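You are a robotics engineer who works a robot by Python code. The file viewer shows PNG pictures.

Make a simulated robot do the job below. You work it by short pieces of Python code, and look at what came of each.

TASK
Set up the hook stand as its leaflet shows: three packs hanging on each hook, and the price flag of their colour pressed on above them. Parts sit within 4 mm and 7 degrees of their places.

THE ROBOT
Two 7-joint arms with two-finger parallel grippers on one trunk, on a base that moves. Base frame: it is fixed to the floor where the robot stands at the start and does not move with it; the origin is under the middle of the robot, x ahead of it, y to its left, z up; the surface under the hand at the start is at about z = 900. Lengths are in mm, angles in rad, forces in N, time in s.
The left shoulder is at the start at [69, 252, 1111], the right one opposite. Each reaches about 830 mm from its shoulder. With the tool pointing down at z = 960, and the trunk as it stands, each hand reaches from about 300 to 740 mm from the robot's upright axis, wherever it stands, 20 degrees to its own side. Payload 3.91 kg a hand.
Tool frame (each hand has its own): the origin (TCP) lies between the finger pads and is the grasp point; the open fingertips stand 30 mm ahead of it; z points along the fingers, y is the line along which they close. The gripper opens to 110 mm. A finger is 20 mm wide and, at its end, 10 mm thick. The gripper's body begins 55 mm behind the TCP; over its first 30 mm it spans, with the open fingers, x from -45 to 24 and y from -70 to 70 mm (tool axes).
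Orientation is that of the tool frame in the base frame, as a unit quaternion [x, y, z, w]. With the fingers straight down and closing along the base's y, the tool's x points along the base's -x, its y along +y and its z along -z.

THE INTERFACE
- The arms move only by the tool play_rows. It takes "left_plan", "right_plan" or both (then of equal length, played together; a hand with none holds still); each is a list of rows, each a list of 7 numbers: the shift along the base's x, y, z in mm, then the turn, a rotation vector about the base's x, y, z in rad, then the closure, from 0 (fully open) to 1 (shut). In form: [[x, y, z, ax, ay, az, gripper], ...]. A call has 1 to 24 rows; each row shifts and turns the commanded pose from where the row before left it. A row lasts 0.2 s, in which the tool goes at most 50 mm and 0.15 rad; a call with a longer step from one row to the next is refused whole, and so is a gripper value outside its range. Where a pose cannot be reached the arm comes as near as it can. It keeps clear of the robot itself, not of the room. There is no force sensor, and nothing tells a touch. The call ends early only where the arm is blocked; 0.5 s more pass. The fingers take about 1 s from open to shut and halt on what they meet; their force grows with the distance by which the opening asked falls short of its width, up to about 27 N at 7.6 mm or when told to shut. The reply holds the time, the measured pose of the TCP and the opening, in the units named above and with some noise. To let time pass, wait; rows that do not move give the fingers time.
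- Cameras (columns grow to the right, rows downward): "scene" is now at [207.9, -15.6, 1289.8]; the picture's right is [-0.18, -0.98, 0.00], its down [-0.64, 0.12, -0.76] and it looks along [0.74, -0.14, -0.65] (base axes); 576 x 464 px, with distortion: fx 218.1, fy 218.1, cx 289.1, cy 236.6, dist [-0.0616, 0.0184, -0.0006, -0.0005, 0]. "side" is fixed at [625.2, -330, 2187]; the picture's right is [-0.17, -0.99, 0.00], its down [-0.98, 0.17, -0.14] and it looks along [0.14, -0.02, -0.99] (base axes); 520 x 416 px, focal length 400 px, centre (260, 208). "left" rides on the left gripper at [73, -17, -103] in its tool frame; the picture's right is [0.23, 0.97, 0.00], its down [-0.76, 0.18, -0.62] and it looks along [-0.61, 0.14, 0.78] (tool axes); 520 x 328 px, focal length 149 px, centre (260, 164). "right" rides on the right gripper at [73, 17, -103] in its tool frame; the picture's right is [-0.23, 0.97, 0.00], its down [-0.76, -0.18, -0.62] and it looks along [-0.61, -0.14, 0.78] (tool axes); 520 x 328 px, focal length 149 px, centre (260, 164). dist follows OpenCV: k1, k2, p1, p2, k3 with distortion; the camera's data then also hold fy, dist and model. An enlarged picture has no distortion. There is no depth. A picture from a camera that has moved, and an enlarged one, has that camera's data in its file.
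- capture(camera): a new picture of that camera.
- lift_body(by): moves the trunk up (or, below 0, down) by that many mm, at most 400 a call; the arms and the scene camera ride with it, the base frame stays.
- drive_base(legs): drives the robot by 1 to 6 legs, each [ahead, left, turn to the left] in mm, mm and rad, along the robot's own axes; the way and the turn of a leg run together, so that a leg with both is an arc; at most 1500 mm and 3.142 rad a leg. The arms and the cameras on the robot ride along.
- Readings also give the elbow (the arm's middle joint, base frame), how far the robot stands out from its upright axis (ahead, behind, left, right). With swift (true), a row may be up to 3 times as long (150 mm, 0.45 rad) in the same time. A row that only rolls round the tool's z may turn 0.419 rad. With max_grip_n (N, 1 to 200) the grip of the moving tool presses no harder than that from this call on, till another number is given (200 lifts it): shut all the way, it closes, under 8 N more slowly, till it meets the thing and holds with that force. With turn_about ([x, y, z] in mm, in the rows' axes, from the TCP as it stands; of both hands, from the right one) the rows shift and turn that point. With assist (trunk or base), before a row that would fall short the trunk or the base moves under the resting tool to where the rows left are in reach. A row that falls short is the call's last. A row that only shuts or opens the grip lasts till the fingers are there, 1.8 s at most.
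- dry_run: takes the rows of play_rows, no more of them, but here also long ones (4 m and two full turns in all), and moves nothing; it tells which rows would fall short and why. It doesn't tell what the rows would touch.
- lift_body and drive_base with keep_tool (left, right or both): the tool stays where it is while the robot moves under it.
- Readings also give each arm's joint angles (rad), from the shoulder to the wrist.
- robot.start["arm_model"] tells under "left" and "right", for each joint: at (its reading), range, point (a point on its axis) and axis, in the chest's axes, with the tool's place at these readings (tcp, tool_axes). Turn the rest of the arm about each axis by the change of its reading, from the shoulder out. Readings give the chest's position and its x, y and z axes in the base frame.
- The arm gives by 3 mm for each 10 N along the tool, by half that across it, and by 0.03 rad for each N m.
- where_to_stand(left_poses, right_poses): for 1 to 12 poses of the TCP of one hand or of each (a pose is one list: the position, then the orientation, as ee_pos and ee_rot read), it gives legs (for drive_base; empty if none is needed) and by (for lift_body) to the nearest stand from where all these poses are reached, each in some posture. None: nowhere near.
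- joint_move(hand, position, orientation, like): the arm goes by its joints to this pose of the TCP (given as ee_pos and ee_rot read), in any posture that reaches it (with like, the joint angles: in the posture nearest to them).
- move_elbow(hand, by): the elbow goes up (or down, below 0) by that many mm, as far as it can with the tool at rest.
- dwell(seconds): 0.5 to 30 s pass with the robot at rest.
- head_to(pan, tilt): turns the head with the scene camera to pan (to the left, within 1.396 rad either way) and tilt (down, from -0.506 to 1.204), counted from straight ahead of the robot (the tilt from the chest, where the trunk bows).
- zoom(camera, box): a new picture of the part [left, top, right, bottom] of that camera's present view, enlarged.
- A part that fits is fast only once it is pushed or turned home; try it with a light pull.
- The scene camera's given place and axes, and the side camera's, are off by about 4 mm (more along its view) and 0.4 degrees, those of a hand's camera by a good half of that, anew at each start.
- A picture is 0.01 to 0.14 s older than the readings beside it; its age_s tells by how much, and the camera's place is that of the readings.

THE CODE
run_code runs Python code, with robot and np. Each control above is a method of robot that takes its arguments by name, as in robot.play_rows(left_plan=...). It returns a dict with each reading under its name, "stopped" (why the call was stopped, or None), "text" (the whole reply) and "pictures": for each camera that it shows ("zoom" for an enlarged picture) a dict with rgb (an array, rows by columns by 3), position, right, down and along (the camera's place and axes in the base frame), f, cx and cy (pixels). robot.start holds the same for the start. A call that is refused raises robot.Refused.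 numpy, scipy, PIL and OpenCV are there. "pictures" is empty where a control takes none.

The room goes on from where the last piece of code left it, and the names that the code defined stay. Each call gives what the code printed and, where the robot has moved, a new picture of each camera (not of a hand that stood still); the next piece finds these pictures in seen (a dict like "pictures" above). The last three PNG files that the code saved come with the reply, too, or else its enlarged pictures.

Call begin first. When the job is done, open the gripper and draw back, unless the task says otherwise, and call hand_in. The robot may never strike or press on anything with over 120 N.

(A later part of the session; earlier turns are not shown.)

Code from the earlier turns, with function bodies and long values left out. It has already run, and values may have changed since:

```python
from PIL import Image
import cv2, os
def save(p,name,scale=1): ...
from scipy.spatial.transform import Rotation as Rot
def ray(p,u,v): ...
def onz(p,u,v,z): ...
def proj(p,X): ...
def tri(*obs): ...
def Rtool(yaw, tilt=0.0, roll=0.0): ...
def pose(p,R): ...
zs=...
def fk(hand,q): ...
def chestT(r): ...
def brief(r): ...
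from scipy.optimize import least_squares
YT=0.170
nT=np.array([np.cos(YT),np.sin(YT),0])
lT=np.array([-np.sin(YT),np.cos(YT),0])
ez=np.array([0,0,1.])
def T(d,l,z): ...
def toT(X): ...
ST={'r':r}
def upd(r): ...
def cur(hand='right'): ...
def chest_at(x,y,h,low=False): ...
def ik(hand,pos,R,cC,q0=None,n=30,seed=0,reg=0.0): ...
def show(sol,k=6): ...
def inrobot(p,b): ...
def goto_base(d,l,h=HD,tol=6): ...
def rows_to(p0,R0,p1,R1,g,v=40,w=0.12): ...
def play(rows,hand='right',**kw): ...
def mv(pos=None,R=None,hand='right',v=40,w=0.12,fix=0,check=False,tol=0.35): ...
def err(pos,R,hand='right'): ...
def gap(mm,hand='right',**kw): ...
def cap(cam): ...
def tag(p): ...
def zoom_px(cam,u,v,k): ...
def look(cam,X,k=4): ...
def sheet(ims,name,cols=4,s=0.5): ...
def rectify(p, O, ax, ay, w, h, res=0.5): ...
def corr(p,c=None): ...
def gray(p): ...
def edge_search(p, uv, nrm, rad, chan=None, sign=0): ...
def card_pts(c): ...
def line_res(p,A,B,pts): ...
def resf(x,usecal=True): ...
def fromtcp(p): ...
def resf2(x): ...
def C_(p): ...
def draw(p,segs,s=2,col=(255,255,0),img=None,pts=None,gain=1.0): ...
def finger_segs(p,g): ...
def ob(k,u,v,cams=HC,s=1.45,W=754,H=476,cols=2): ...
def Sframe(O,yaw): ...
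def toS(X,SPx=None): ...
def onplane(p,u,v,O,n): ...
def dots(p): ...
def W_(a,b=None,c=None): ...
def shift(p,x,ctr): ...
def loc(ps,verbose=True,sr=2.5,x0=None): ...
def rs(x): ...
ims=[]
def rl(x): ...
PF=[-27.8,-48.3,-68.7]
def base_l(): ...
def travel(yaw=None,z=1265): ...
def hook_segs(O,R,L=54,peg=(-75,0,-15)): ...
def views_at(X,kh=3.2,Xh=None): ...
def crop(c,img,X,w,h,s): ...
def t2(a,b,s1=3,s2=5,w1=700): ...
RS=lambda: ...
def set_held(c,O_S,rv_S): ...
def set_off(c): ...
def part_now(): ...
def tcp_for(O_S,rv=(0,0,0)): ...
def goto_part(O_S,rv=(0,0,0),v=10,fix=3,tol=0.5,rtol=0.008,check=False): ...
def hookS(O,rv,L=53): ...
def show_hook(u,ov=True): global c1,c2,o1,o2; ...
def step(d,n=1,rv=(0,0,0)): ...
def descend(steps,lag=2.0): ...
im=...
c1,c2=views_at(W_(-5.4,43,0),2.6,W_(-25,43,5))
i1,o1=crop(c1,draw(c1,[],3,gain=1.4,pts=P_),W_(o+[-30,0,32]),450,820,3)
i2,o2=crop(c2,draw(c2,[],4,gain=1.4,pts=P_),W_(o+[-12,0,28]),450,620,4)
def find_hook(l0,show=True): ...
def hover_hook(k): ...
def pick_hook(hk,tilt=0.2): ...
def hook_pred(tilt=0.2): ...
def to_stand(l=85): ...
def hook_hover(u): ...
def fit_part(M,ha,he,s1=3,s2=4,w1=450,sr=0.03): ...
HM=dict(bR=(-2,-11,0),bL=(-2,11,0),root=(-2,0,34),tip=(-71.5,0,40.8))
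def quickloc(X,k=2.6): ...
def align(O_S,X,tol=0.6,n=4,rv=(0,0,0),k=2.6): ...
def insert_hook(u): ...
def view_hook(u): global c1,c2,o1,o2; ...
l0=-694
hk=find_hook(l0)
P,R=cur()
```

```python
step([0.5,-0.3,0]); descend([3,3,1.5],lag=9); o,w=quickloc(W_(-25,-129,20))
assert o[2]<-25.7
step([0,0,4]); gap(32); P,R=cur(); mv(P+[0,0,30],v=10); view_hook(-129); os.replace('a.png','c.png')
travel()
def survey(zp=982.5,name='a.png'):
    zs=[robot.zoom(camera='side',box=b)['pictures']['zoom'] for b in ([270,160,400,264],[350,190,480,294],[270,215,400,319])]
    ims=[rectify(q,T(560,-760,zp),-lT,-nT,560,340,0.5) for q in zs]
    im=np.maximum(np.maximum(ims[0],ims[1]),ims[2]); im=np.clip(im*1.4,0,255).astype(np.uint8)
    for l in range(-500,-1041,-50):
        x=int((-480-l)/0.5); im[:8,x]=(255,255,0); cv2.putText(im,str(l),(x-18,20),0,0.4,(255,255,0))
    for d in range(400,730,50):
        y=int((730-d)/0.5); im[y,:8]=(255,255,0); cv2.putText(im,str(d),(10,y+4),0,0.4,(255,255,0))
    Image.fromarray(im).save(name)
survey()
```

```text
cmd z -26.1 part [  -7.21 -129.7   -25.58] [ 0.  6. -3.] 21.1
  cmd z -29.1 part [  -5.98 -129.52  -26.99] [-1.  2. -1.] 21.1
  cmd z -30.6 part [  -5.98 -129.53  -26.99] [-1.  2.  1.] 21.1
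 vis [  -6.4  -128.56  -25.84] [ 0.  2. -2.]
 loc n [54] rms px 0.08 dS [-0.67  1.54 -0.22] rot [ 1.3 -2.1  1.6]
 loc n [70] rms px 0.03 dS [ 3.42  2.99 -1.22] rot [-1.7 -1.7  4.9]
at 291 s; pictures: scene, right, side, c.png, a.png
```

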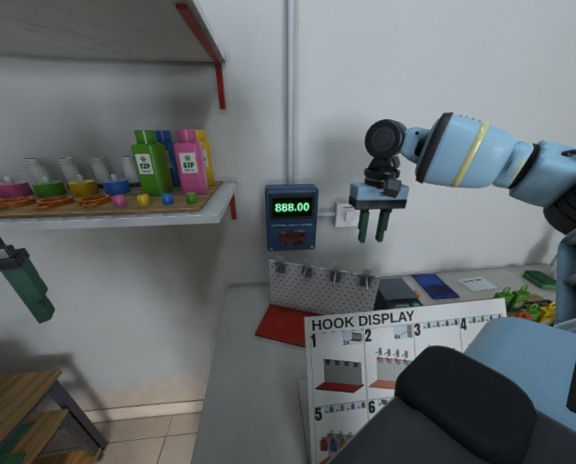

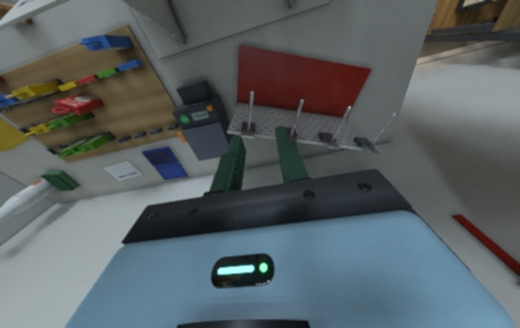

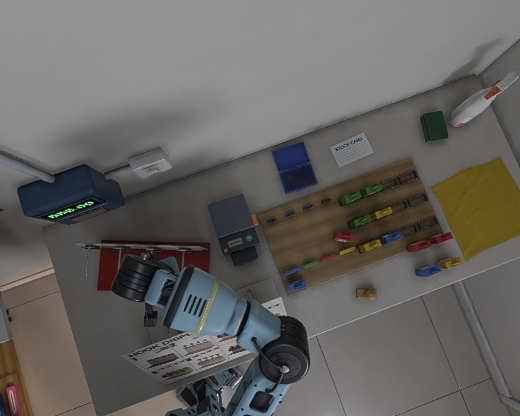

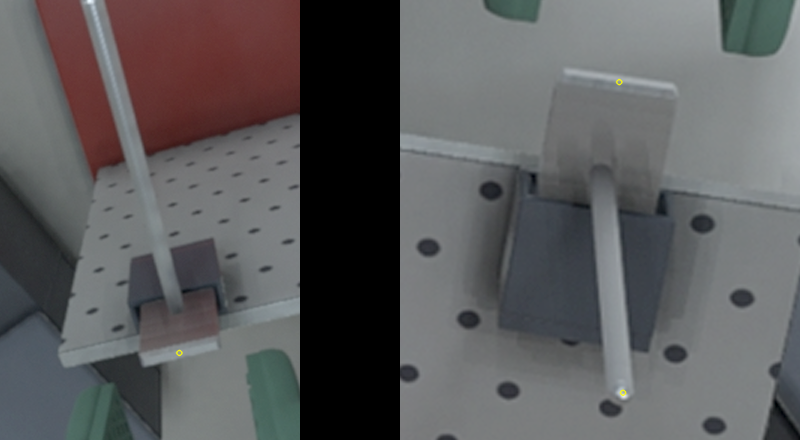

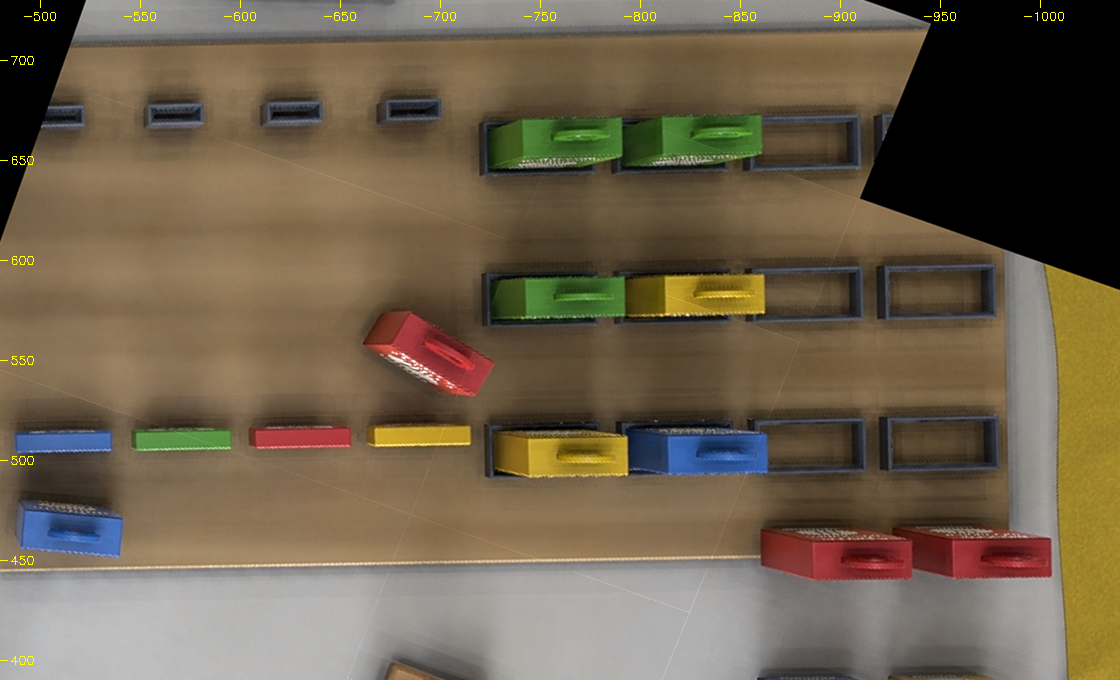

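```python
PK=dict(G1=(659.5,-764.3,0.012,982.5),G2=(661,-834,0.012,982.5),G3=(580,-766,0.012,982.5),Y1=(581,-836,0.012,982.5),Y2=(500,-767,0.012,982.5),B1=(501.5,-837,0.012,982.5),
        R1=(551,-699.6,-0.555,982.5),B2=(460,-515,-0.06,982.5),R2=(449,-912,0.015,974.5),R3=(450,-982,0.015,974.5))
PD=dict(hz=18.5,ro=13.5,ri=7.0,t=3.0)
def seg_pts(A,B,n,a=0.1,b=0.9):
    A=np.array(A,float);B=np.array(B,float); s=np.linspace(a,b,n)[:,None]; return A+s*(B-A),np.tile((B-A)/np.linalg.norm(B-A),(n,1))
def arc_pts(x,r,a0,a1,n,zc=None):
    a=np.radians(np.linspace(a0,a1,n)); zc=PD['hz'] if zc is None else zc
    return np.stack([np.full(n,x),r*np.sin(a),zc+r*np.cos(a)],1),np.stack([np.zeros(n),np.cos(a),-np.sin(a)],1)
def pack_edges(kind):
    t=PD['t']/2
    E=[seg_pts((-10,-25,0),(-10,25,0),14),seg_pts((10,-25,0),(10,-16,0),4),seg_pts((10,25,0),(10,16,0),4),
       arc_pts(t,PD['ro'],-50,50,9),arc_pts(-t,PD['ro'],70,115,4),arc_pts(-t,PD['ro'],-115,-70,4),arc_pts(-t,PD['ri'],-60,60,8),arc_pts(t,PD['ri'],135,225,6)]
    if kind=='free': E+=[seg_pts((-10,s*25,0),(10,s*25,0),7) for s in(-1,1)]+[seg_pts((-10,s*25,0),(-10,s*25,-55),10) for s in(-1,1)]
    if kind=='held': E+=[seg_pts((-10,s*25,-22),(-10,s*25,-70),10) for s in(-1,1)]+[seg_pts((-10,-25,-70),(-10,25,-70),14)]
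    return np.vstack([e[0] for e in E]),np.vstack([e[1] for e in E])
def edge_fit(cams,E,posefn,x0,sig,rads=(9,5,3,2),thr=5,verbose=True):
    x=np.array(x0,float); Pm,Tm=E
    for rad in rads:
        O,R=posefn(x); X=O+R.apply(Pm); obs=[]
        for c in cams:
            uv=proj(c,X); t=proj(c,X+0.1*R.apply(Tm))-uv; t/=np.linalg.norm(t,axis=1)[:,None]; n=np.stack([-t[:,1],t[:,0]],1)
            off,st,_=edge_search(c,uv,n,rad); ok=st>thr
            obs.append((c,ok,(uv+off[:,None]*n)[ok],n[ok]))
        def rf(x):
            O,R=posefn(x); X=O+R.apply(Pm)
            return np.r_[np.concatenate([((proj(c,X[ok])-q)*n).sum(1) for c,ok,q,n in obs if ok.any()])/0.6,(x-x0)/sig]
        s=least_squares(rf,x,loss='cauchy',f_scale=max(1,rad/3)); x=s.x
    r=np.abs(s.fun[:-len(x)])*0.6; q=float((r<0.8).sum()/(len(Pm)*len(cams)))
    if verbose: print(' edges ok %.2f med %.2f px'%(q,np.median(r)),x)
    return x,q
def pack_segs(O,R,low=-70):
    f=lambda a: O+R.apply(a); q=[(-10,-25),(-10,25),(10,25),(10,-25)]
    S=[(f((*q[i],0)),f((*q[(i+1)%4],0))) for i in range(4)]+[(f((*q[i],0)),f((*q[i],low))) for i in(0,1)]+[(f((*q[0],low)),f((*q[1],low)))]
    for r_,a in((PD['ro'],125),(PD['ri'],180)):
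        A=arc_pts(-PD['t']/2,r_,-a,a,25)[0]; S+=[(f(A[i]),f(A[i+1])) for i in range(24)]
    return S
def find_pack(name,s=1.3):
    d,l,yw,zz=PK[name]; p=look('right',T(d,l,zz-5),3.3); c=C_(p)
    pf=lambda x:(T(x[0],x[1],x[3]),Rot.from_euler('z',YT+x[2]/100))
    best=None
    for dd,dl in[(0,0),(3,0),(-3,0),(0,3),(0,-3)]:
        x,q=edge_fit([c],pack_edges('free'),pf,np.array([d+dd,l+dl,yw*100,zz]),np.array([5,5,6,0.4]),verbose=False)
        if best is None or q>best[1]: best=(x,q)
    x,q=best; print(' ',name,'found',x,'q %.2f'%q)
    Image.fromarray(draw(c,pack_segs(*pf(x)),s,gain=1.3,col=(255,0,255))).save('a.png')
    return (x[0],x[1],x[2]/100,zz),q
def hover_pack(name,bl=None,bd=55):
    d,l,yw,zz=PK[name]
    travel(); goto_base(bd,bl if bl is not None else max(l+260,-600)); gap(58)
    R=Rtool(YT+yw); P=T(d,l,zz+14+48)-R.apply([-6,0,0])
    mv([P[0],P[1],1150],R,check=True); mv(P,R,check=True); upd(robot.dwell(seconds=0.5))
    return find_pack(name)
pk,q=hover_pack('G1'); pk0=pk
upd(robot.head_to(pan=-0.6,tilt=0.6)); brief(ST['r'])
pk,q=find_pack('G1',2)
```

```text
base T [  60.3 -504.9] hd 0.499 stopped None t 296.7
  G1 found [ 659.03 -763.94    1.44  980.56] q 0.74
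t 301.4 stop None base [144.8, -487.5, 0.669] chest [136.5, -492.8, 1254.3] trunk [-504.0, 10.0]
 R [771.8, -642.2, 1043.6] [-0.09, 0.996, -0.001, 0.001] gap 58.0 q [-0.51, 1.908, 0.396, 1.703, 1.798, -1.239, 0.759] elb [578.1, -862.4, 1326.2]
 L [375.8, -122.9, 1301.3] [-0.329, 0.944, 0.0, 0.001] gap 110.0 q [2.046, 0.518, -1.237, 1.656, -1.234, 2.012, -1.881] elb [133.9, 5.5, 1351.9]
  G1 found [ 659.07 -763.83    1.86  980.48] q 0.75
at 301 s; pictures: scene, right, left, side, a.png
```

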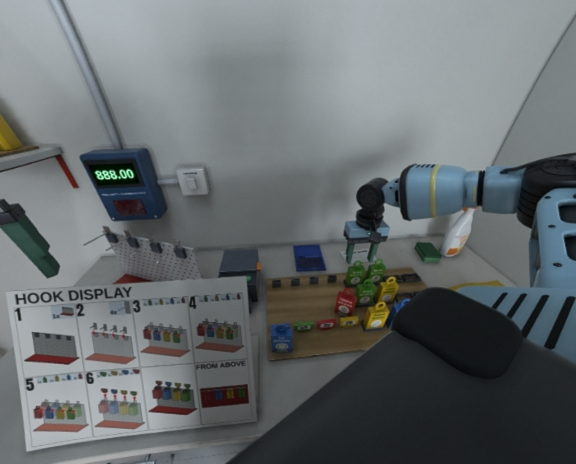

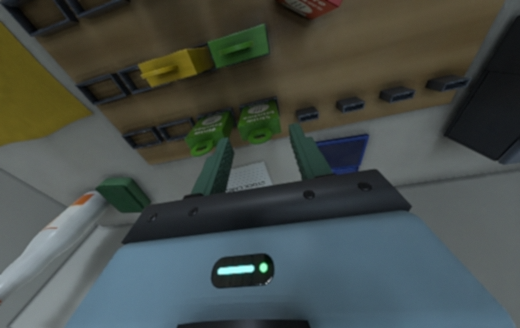

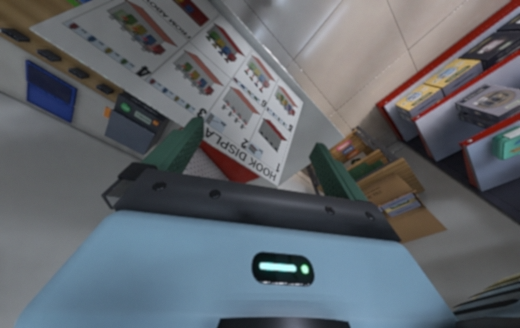

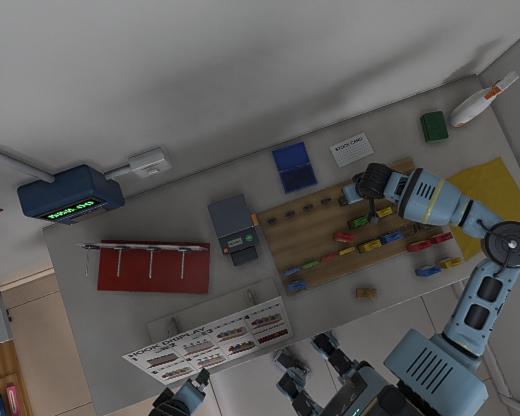

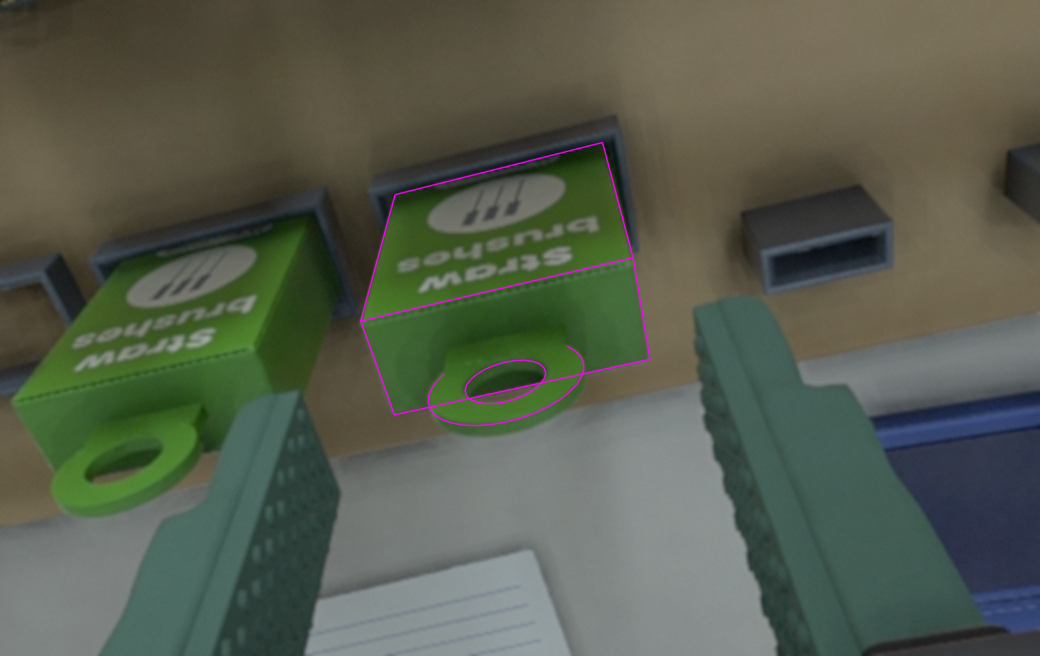

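```python
for k in PK: PK[k]=PK[k][:3]+(PK[k][3]-2,)
def pick_pack(pk,tilt=0.0,depth=16):
    d,l,yw,zz=pk; Rg=Rtool(YT+yw,tilt); Rp=Rot.from_euler('z',YT+yw); O=T(d,l,zz)
    Pg=O+Rp.apply([-2,0,-depth/2])-Rg.apply([0,0,30-depth/2])
    mv(Pg+[0,0,depth+7],Rg,v=20,fix=1,check=True); mv(Pg,Rg,v=8); e=err(Pg,Rg)
    gap(53); g=gap(0,max_grip_n=15); P,R=cur()
    ST['held']=(Rg.inv().apply(O-Pg),Rg.inv()*Rp); ST['off']=(np.zeros(3),Rot.identity())
    mv(P+[0,0,16],v=6); mv(P+[0,0,125],v=30); print(' pick err',e[0],'gap',g,ST['r']['right_finger_gap'])
    assert 45<ST['r']['right_finger_gap']<52
    P,R=cur(); mv([P[0],P[1],1200]); mv(T(610,base_l()-235,1275),Rtool(YT,tilt),check=True)
def zpeg(f): return 7.5+(-8.3-f)*0.040
BL={129:105,43:85,-43:55,-129:20}
def pack_hover(u):
    to_stand(BL[u]); O=np.array([-97,u,zpeg(-97)-PD['hz']])
    P,R=tcp_for(O+[0,0,150]); mv(P,R,check=True)
    goto_part(O,v=30,fix=0,check=True)
def pack_views(u):
    global c1,c2
    upd(robot.dwell(seconds=0.5)); o,w=part_now()
    p1=look('right',W_(o+[8,0,0]),2.4); p2=look('scene',W_(o+[20,0,-5]),6)
    c1=loc([p1])[0]; c2=loc([p2],sr=8)[0]; set_off(c1)
def pack_show(u,o=None,w=None,name='a.png'):
    global o1,o2
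    if o is None: o,w=part_now()
    S=pack_segs(W_(o),RS()*Rot.from_rotvec(w))+[(W_(-8.3,u,7.5),W_(-80.2,u,10.44))]
    i1,o1=crop(c1,draw(c1,S,2,gain=1.4,col=(255,0,255)),W_(o+[8,0,0]),600,600,2); i2,o2=crop(c2,draw(c2,S,2,gain=1.4,col=(255,0,255)),W_(o+[10,0,-5]),500,600,2)
    sheet([i1,i2],name,2,1)
pick_pack((pk[0],pk[1],pk[2],980.5))
pack_hover(-129); pack_views(-129); pack_show(-129); print(part_now()); brief(ST['r'])
```

```text
pick err [-0.13  0.79 -1.1 ] gap 48.4 48.4
base T [54.8 25.1] hd 0.505 stopped None t 314.3
 part [ -96.92 -128.19   -7.64] [2. 0. 2.] n 0
 loc n [34] rms px 0.07 dS [-0.99  0.22  0.08] rot [ 0.9 -2.6  0.1]
 loc n [48] rms px 0.04 dS [ 3.09  3.39 -1.35] rot [-1.9 -2.2  4.6]
(array([ -98.81, -128.03,   -7.96]), array([ 0., -0., -0.]))
t 318.5 stop None base [49.8, 34.1, 0.675] chest [44.0, 27.3, 1252.9] trunk [-505.0, 10.0]
 R [605.2, -110.0, 1099.3] [0.102, 0.995, 0.002, -0.001] gap 48.4 q [-0.115, 1.761, 0.29, 2.016, 1.735, -1.485, 1.37] elb [454.2, -385.3, 1308.3]
 L [280.7, 396.0, 1301.9] [-0.332, 0.943, 0.0, 0.001] gap 110.0 q [2.053, 0.518, -1.234, 1.658, -1.23, 2.016, -1.878] elb [41.2, 523.5, 1350.7]
at 318 s; pictures: scene, right, left, side, a.png
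```

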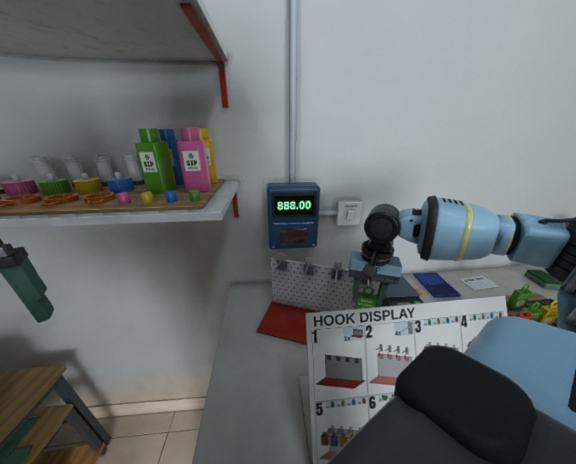

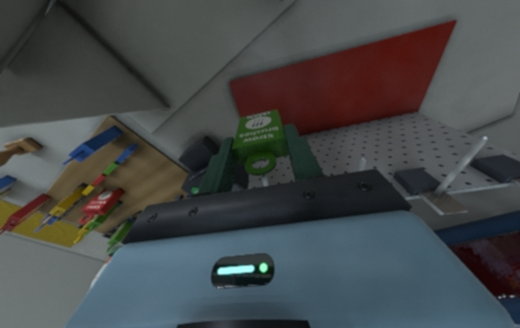

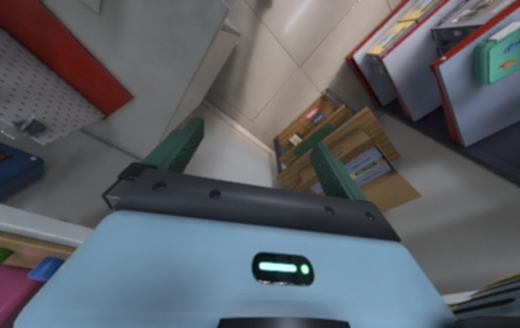

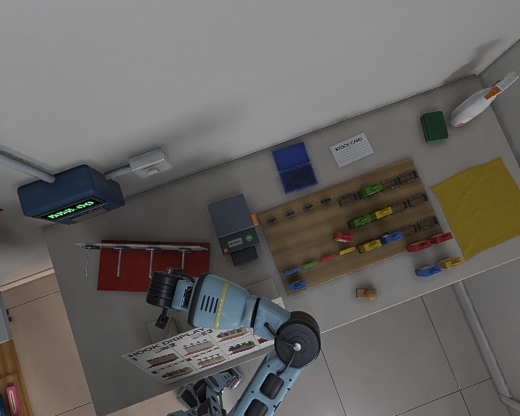

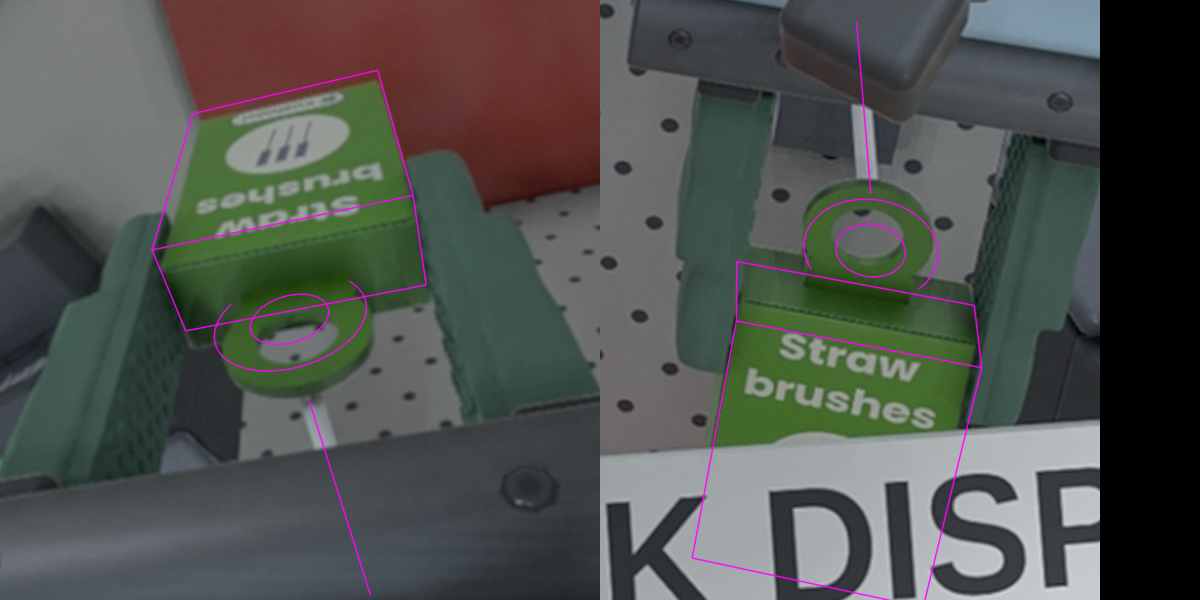

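```python
def fit_held_pack(free_dims=False):
    o0,w0=part_now(); pf=lambda x:(W_(x[:3]),RS()*Rot.from_rotvec(x[3:6]/100)); best=None
    for dx in [(0,0,0),(3,0,0),(-3,0,0),(2,0,3),(-2,0,-3),(0,0,3),(0,0,-3)]:
        x,q=edge_fit([c1,c2],pack_edges('held'),pf,np.r_[o0+dx,w0*100],np.array([5,3,5,2,4,3]),verbose=False,rads=(6,4,3,2))
        if best is None or q>best[1]: best=(x,q)
    x,q=best; print(' pack',x,'q %.2f'%q,'vs pred',x[:3]-o0); set_held(c1,x[:3],x[3:]/100); return x,q
x,q=fit_held_pack(); pack_show(-129)
o,w=part_now(); Rp=RS()*Rot.from_rotvec(w)
ims=[]
for c in(c1,c2):
    im=rectify(c,W_(o)+Rp.apply([-1.5,0,15]),Rp.apply([0,-1,0]),Rp.apply([0,0,-1]),44,44,0.1); im=np.clip(im*1.6,0,255).astype(np.uint8)
    for t_ in range(0,440,10): im[t_,:6 if (t_-370)%50 else 18]=(255,255,0); im[:6 if (t_-220)%50 else 18,t_]=(255,255,0)
    ims.append(im)
sheet(ims,'b.png',2,1)
```

```text
pack [ -93.53 -127.75   -9.93    0.57    2.72    0.72] q 0.48 vs pred [ 5.28  0.28 -1.97]
 held [-7.28  0.27 15.98] [-1.02 27.35 -7.16]
at 318 s; pictures: a.png, b.png
```

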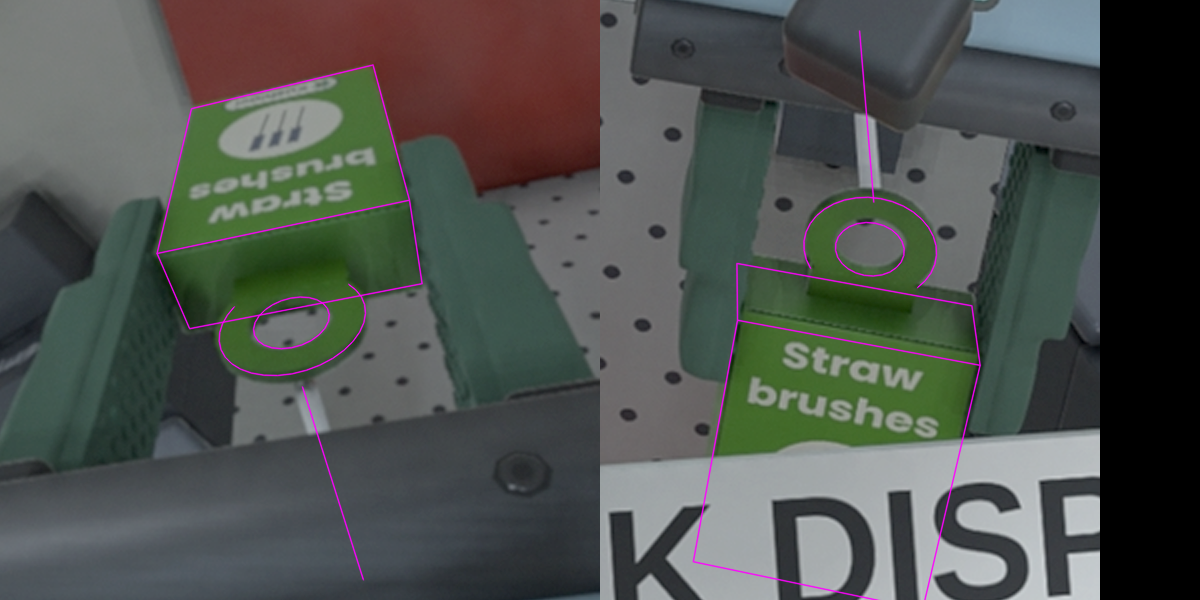

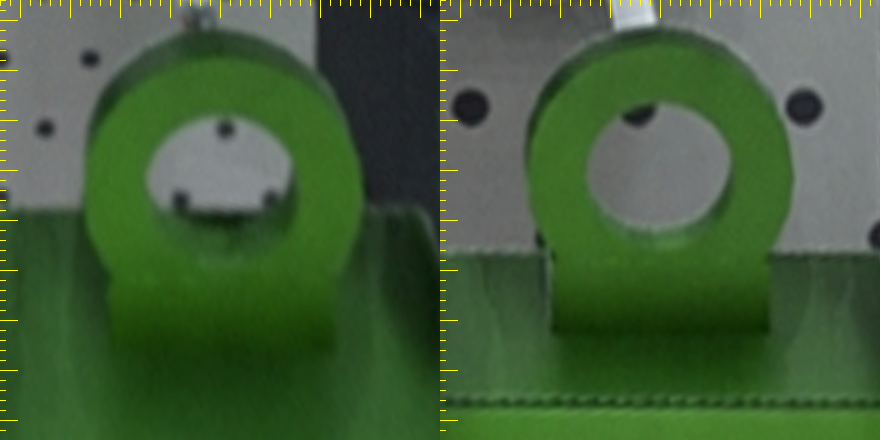

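```python
i1,o1=crop(c1,draw(c1,[],3.5,gain=1.5),W_(o+[4,0,0]),640,680,3.5); i2,o2=crop(c2,draw(c2,[],4.5,gain=1.5),W_(o+[3,0,8]),680,680,4.5)
sheet([i1,i2],'a.png',2,1); print(o1,o2)
```

```text
(566, 214) (997, 703)
at 318 s; pictures: a.png
```

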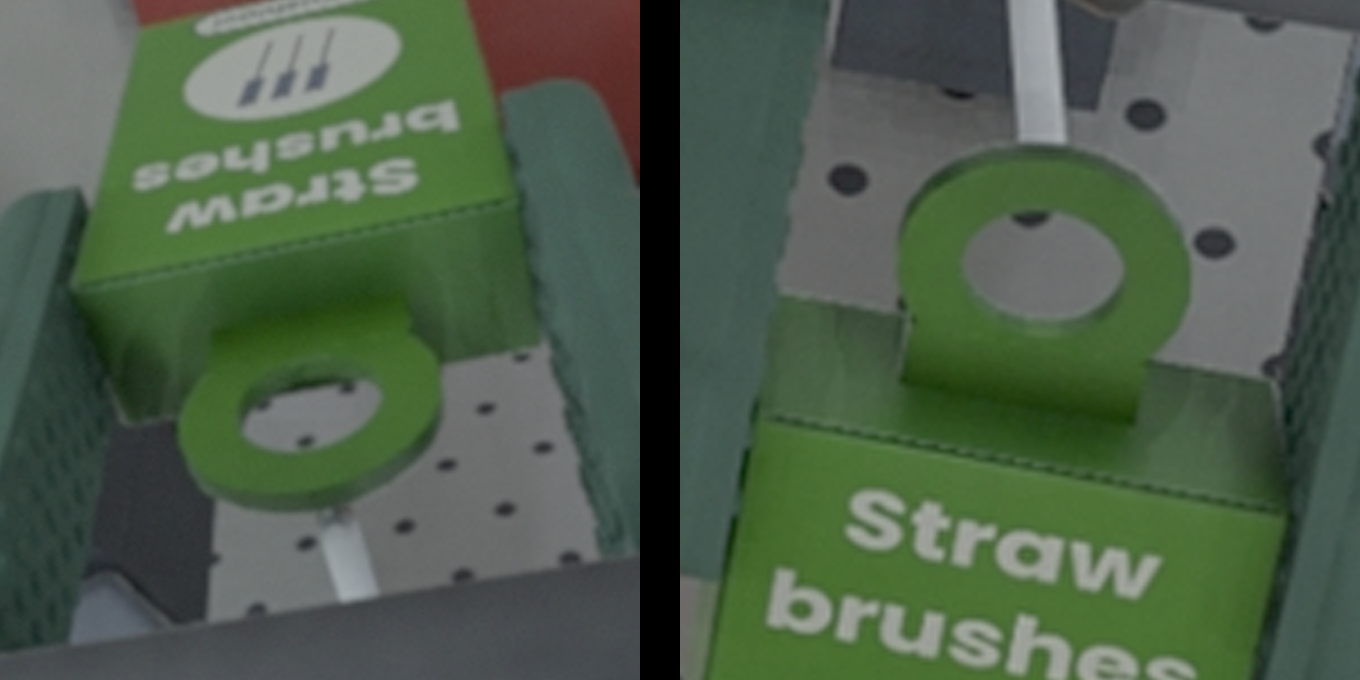

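```python
Pt,Rt=c1['tcp']; Q={}
for n,a,b in [('FR',(76,288),(1286,516)),('FL',(518,199),(757,415)),('BR',(127,424),(1275,383)),('BL',(541,345),(779,295)),('baseR',(213,333),(1135,424)),('baseL',(405,296),(904,381)),
              ('holeTop',(318,450),(1045,210)),('holeR',(239,421),(1125,279)),('holeL',(383,394),(962,261)),('ringTopF',(320,490),(1047,162)),('ringTopB',(325,506),(1048,144)),('ringR',(179,432),(1191,282)),('ringL',(440,385),(898,252))]:
    X,e=t2(a,b,3.5,4.5,680); Q[n]=toS(X); print(n,toS(X),e[0],'tool',Rt.inv().apply(X-Pt))
print('peg tip in hand view',toS(onplane(c1,(337+o1[0])/3.5,(514+o1[1])/3.5,W_(0,0,10.44),ez)))
```

```text
FR [-105.87 -151.33   -4.82] 0.11 tool [  5.06 -23.29  10.75]
FL [-105.92 -103.31   -4.32] 0.04 tool [ 5.11 24.73 10.47]
BR [ -86.79 -151.76   -4.57] 0.04 tool [-14.03 -23.72  10.51]
BL [ -89.28 -104.2    -2.09] 1.06 tool [-11.53  23.86   8.25]
baseR [ -97.16 -138.29   -4.23] 0.02 tool [ -3.65 -10.25  10.23]
baseL [ -97.16 -116.86   -4.08] 0.17 tool [-3.65 11.18 10.17]
holeTop [ -96.8  -126.64   18.69] 0.09 tool [ -4.01   1.51 -12.64]
holeR [ -97.46 -134.61   12.81] 0.05 tool [-3.35 -6.49 -6.8 ]
holeL [ -95.21 -120.32    9.85] 0.06 tool [-5.61  7.79 -3.77]
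ringTopF [ -96.52 -126.3    24.07] 0.39 tool [ -4.29   1.88 -18.02]
ringTopB [ -95.93 -126.08   25.71] 0.3 tool [ -4.88   2.11 -19.65]
ringR [ -99.38 -140.04   15.27] 0.02 tool [ -1.43 -11.91  -9.29]
ringL [ -94.24 -114.59    8.85] 0.08 tool [-6.57 13.52 -2.74]
peg tip in hand view [ -80.72 -128.19   10.44]
at 318 s; pictures: none, as the robot has not moved
```

```python
PD=dict(hz=16.0,ro=13.2,ri=7.2,t=2.0,w=24.6,h=9.8,H=70)
def pack_edges(kind):
    t=PD['t']/2;w=PD['w'];h=PD['h'];H=PD['H']
    E=[seg_pts((-h,-w,0),(-h,w,0),14),seg_pts((h,-w,0),(h,-15,0),4),seg_pts((h,w,0),(h,15,0),4),
       arc_pts(t,PD['ro'],-50,50,9),arc_pts(-t,PD['ro'],75,110,4),arc_pts(-t,PD['ro'],-110,-75,4),arc_pts(-t,PD['ri'],-70,70,10),arc_pts(t,PD['ri'],135,225,6)]
    if kind=='free': E+=[seg_pts((-h,s*w,0),(h,s*w,0),7) for s in(-1,1)]+[seg_pts((-h,s*w,0),(-h,s*w,-55),10) for s in(-1,1)]
    if kind=='held': E+=[seg_pts((-h,s*w,-25),(-h,s*w,-H),8) for s in(-1,1)]+[seg_pts((-h,-w,-H),(-h,w,-H),12)]
    return np.vstack([e[0] for e in E]),np.vstack([e[1] for e in E])
def pack_segs(O,R):
    w=PD['w'];h=PD['h'];low=-PD['H']
    f=lambda a: O+R.apply(a); q=[(-h,-w),(-h,w),(h,w),(h,-w)]
    S=[(f((*q[i],0)),f((*q[(i+1)%4],0))) for i in range(4)]+[(f((*q[i],0)),f((*q[i],low))) for i in(0,1)]+[(f((*q[0],low)),f((*q[1],low)))]
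    for r_,a in((PD['ro'],125),(PD['ri'],180)):
        A=arc_pts(-PD['t']/2,r_,-a,a,25)[0]; S+=[(f(A[i]),f(A[i+1])) for i in range(24)]
    return S
set_held(c1,(-96.2,-127.4,-4.5),(0.005,0.0,0.005))
x,q=fit_held_pack(); pack_show(-129)
```

```text
held [-4.61  0.64 10.54] [-0.3   0.19 -5.03]
 pack [ -96.25 -127.23   -4.62    1.3     1.78    1.71] q 0.61 vs pred [-0.05  0.17 -0.12]
 held [-4.56  0.81 10.67] [ -8.26  18.07 -17.1 ]
at 318 s; pictures: a.png
```

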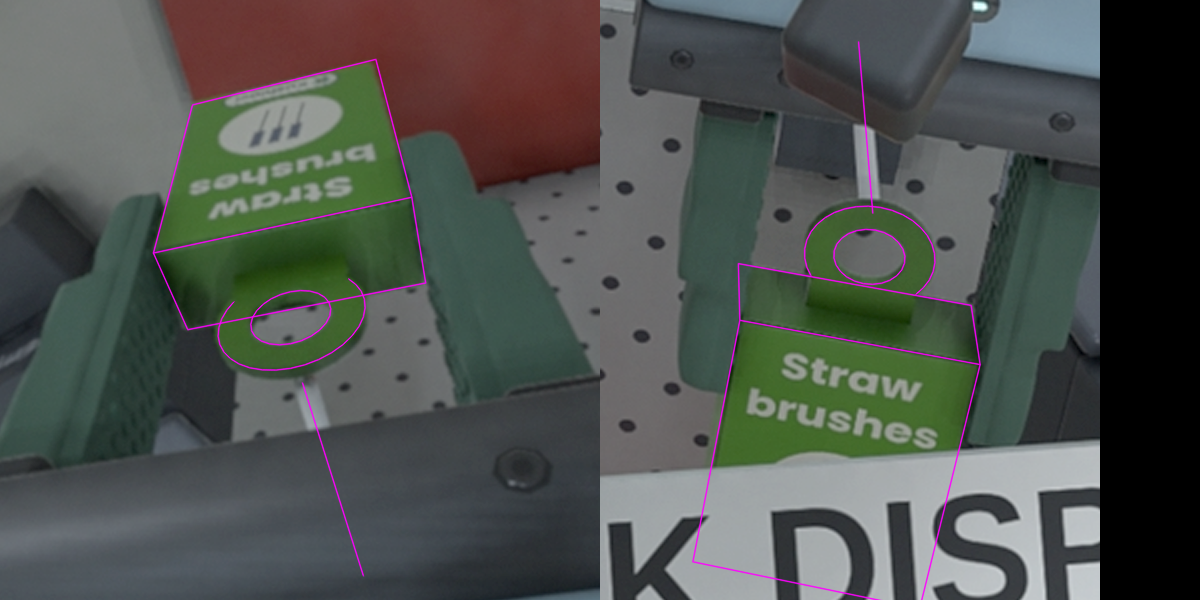

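```python
def fit_held_pack():
    o0,w0=part_now(); pf=lambda x:(W_(x[:3]),RS()*Rot.from_rotvec(x[3:6]/100)); best=None
    for dx in [(0,0,0),(3,0,0),(-3,0,0),(2,0,3),(-2,0,-3),(0,0,3),(0,0,-3)]:
        x,q=edge_fit([c1,c2],pack_edges('held'),pf,np.r_[o0+dx,w0*100],np.array([5,3,5,0.3,3,0.3]),verbose=False,rads=(6,4,3,2))
        if best is None or q>best[1]: best=(x,q)
    x,q=best; print(' pack',x,'q %.2f'%q,'vs pred',x[:3]-o0); set_held(c1,x[:3],x[3:]/100); return x,q
set_held(c1,(-96.25,-127.3,-4.6),(0.006,0.015,0.005))
def thread(u,ft):
    ax=lambda f: np.array([f,u,zpeg(f)-PD['hz']])
    goto_part(ax(-90),v=8,fix=1,tol=1.2,rtol=0.02)
    print(robot.dry_run(right_plan=[[*map(float,RS().apply(ax(ft)-ax(-90))),0,0,0,1]])['text'])
    goto_part(ax(ft-3),v=7,fix=0)
def pack_loc():
    global c1
    upd(robot.dwell(seconds=0.5)); o,w=part_now()
    c1=loc([look('right',W_(o+[8,0,0]),2.0)],verbose=False)[0]; set_off(c1); o,w=part_now(); print(' vis',o,(w*1000).round(0)); return o,w
thread(-129,PF[0]); pack_views(-129); pack_show(-129); print(part_now())
```

```text
held [-4.56  0.74 10.65] [-1.3  15.19 -5.  ]
 part [ -90.6  -129.94   -4.46] [-1.  4. -3.] n 0
every row is in reach
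 part [ -29.18 -128.65   -8.31] [ 2. -6. -3.] n 0
 loc n [40] rms px 0.18 dS [-1.22  1.09  0.23] rot [ 1.2 -1.6 -0. ]
 loc n [53] rms px 0.17 dS [ 3.35  3.08 -1.31] rot [-1.6 -1.9  4.9]
(array([ -29.61, -127.81,   -8.26]), array([ 0., -0., -0.]))
at 322 s; pictures: scene, right, side, a.png
```

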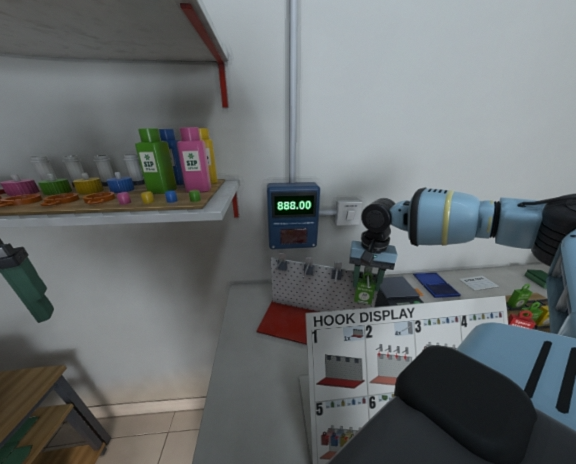

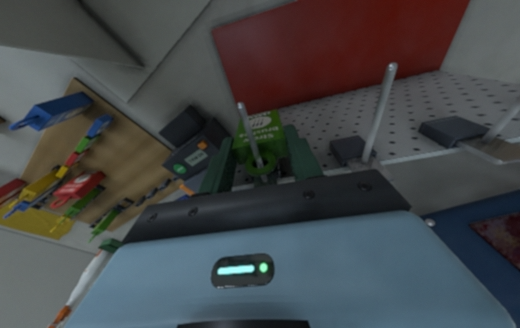

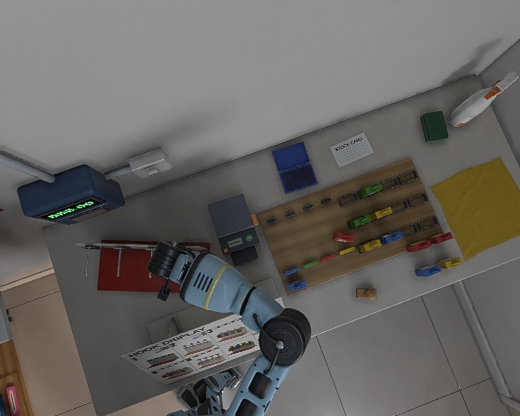

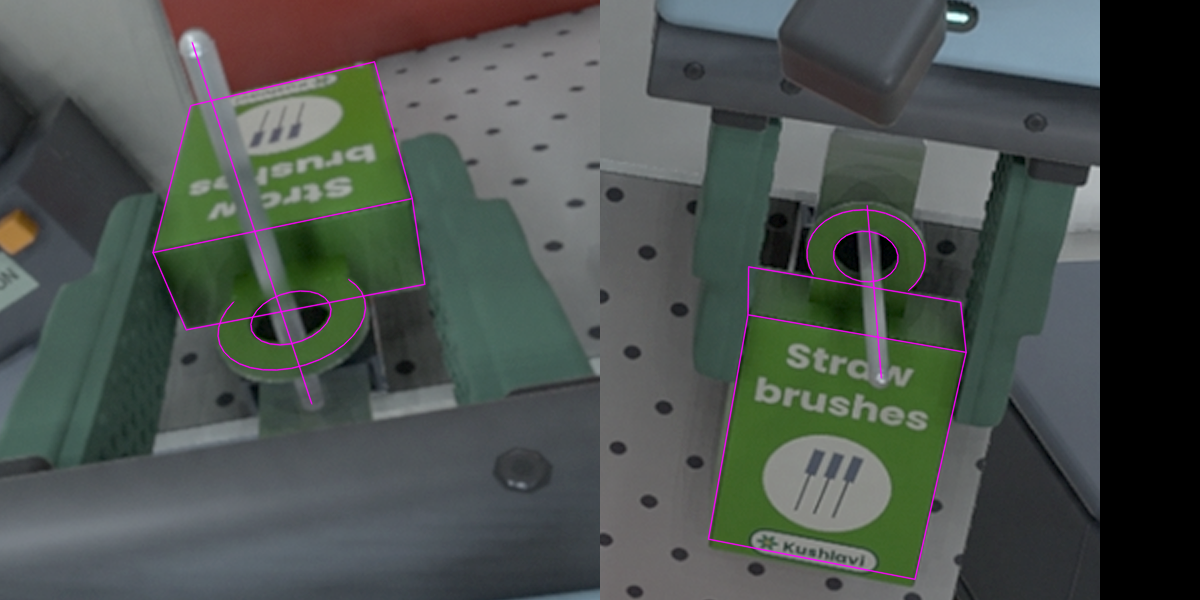

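```python
PD['H']=72
for k in PK: PK[k]=PK[k][:3]+(PK[k][3]+3.5,)
def zhang(f): return zpeg(f)-PD['hz']-(PD['ri']-2)
def settle_pack(u,ft):
    tg=np.array([ft,u,zhang(ft)+1.0]); o,w=part_now()
    for i in range(4):
        e=tg-o
        if abs(e[0])<0.6 and abs(e[1])<0.8 and abs(e[2])<0.9: break
        step(e*0.85,max(1,int(np.linalg.norm(e)/3))); o,w=pack_loc()
    return o
def release_pack():
    gap(52); gap(58); P,R=cur(); mv(P+[0,0,24],v=8); mv(P+[0,0,62],v=20)
HUNG={129:[],43:[],-43:[],-129:[]}
def check_pack(u,ft,name='a.png'):
    global c1,c2
    upd(robot.dwell(seconds=1.0)); o=np.array([ft,u,zhang(ft)])
    p1=look('right',W_(o+[0,0,0]),2.6); p2=look('scene',W_(o+[10,0,-5]),6)
    c1=loc([p1],verbose=False)[0]; c2=loc([p2],sr=8,verbose=False)[0]
    pf=lambda x:(W_(x[:3]),RS()*Rot.from_rotvec(x[3:6]/100)); best=None
    E=pack_edges('free'); E2=seg_pts((-PD['h'],-PD['w'],-PD['H']),(-PD['h'],PD['w'],-PD['H']),10); E=(np.vstack([E[0],E2[0]]),np.vstack([E[1],E2[1]]))
    for dx in [(0,0,0),(2.5,0,0),(-2.5,0,0)]:
        x,q=edge_fit([c1,c2],E,pf,np.r_[o+dx,0,0,0],np.array([5,2,2,3,3,6]),verbose=False,rads=(6,4,3,2))
        if best is None or q>best[1]: best=(x,q)
    x,q=best; print(' hangs at',x[:3],'deg',np.degrees(x[3:]/100).round(1),'q %.2f'%q)
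    S=pack_segs(*pf(x)); 
    i1,_=crop(c1,draw(c1,S,1.6,gain=1.4,col=(255,0,255)),W_(o+[-5,0,0]),400,400,1.6); i2,_=crop(c2,draw(c2,S,1.4,gain=1.4,col=(255,0,255)),W_(o+[0,0,-12]),400,400,1.4)
    sheet([i1,i2],name,2,1); return x
settle_pack(-129,PF[0]+0.3); release_pack(); x=check_pack(-129,PF[0]); HUNG[-129].append(x)
```

```text
vis [ -28.35 -128.62  -11.72] [ 2. -4. -4.]
 vis [ -27.37 -128.32  -11.86] [ 2. -4. -4.]
 hangs at [ -28.32 -128.55  -14.25] deg [-0.2  1.5 -0.2] q 0.61
at 328 s; pictures: scene, right, side, a.png
```

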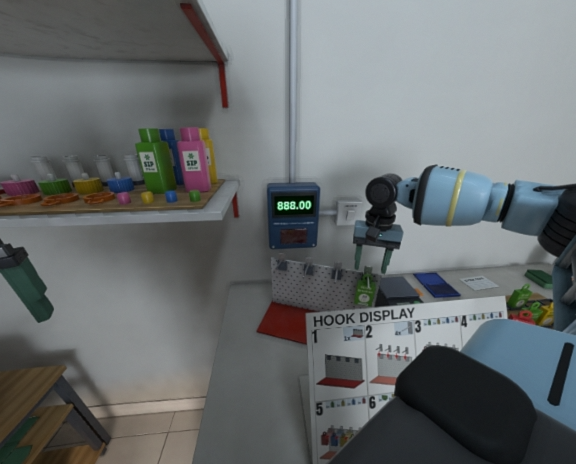

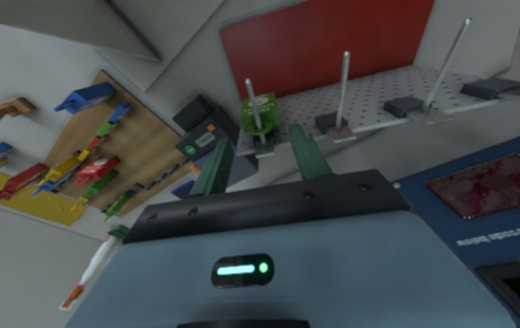

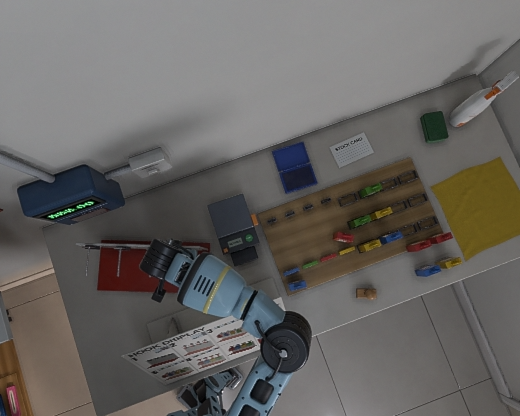

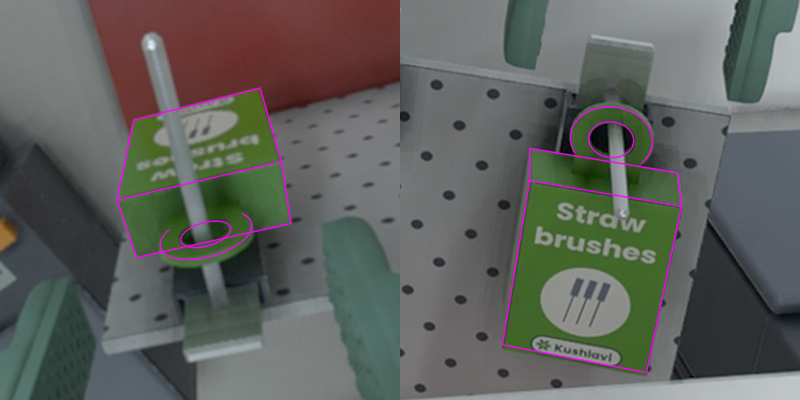

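```python
_,o1=crop(c1,draw(c1,[],1.6),W_(np.array([PF[0]-5,-129,zhang(PF[0])])),400,400,1.6); _,o2=crop(c2,draw(c2,[],1.4),W_(np.array([PF[0],-129,zhang(PF[0])-12])),400,400,1.4)
X,e=t2((152,43),(622,213),1.6,1.4,400); print('tip',toS(X),e)
def fetch(name,u,bl=None,bd=55,tilt=0.0):
    pk,q=hover_pack(name,bl,bd); os.replace('a.png','b.png')
    d,l,yw,zz=PK[name]; assert q>0.55 and abs(pk[0]-d)<6 and abs(pk[1]-l)<6 and abs(pk[2]-yw)<0.08,'check the fit'
    pick_pack(pk,tilt); present(u)
def present(u):
    pack_hover(u); pack_views(u); x,q=fit_held_pack(); pack_show(u); return q
fetch('Y2',-43)
```

```text
tip [ -79.53 -128.79    9.85] [0.01, 0.01]
base T [  47.2 -508.1] hd 0.514 stopped None t 334.9
  Y2 found [ 499.81 -767.54    1.27  983.87] q 0.82
 pick err [0.81 1.08 1.8 ] gap 48.4 48.3
base T [70.3 56.1] hd 0.493 stopped None t 353.1
 part [-98.49 -43.22  -4.24] [-4. -0.  4.] n 0
 loc n [41] rms px 0.22 dS [ 0.01  2.38 -0.92] rot [-0.  -2.4 -1.2]
 loc n [69] rms px 0.04 dS [ 3.03  2.81 -1.79] rot [-1.6 -2.8  5.1]
 pack [-96.99 -40.29  -8.15  -0.21   1.34   0.52] q 0.63 vs pred [ 1.26  0.51 -3.29]
 held [-3.25  0.52 17.29] [-1.95 16.14 -2.63]
at 358 s; pictures: scene, right, left, side, b.png, a.png
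```

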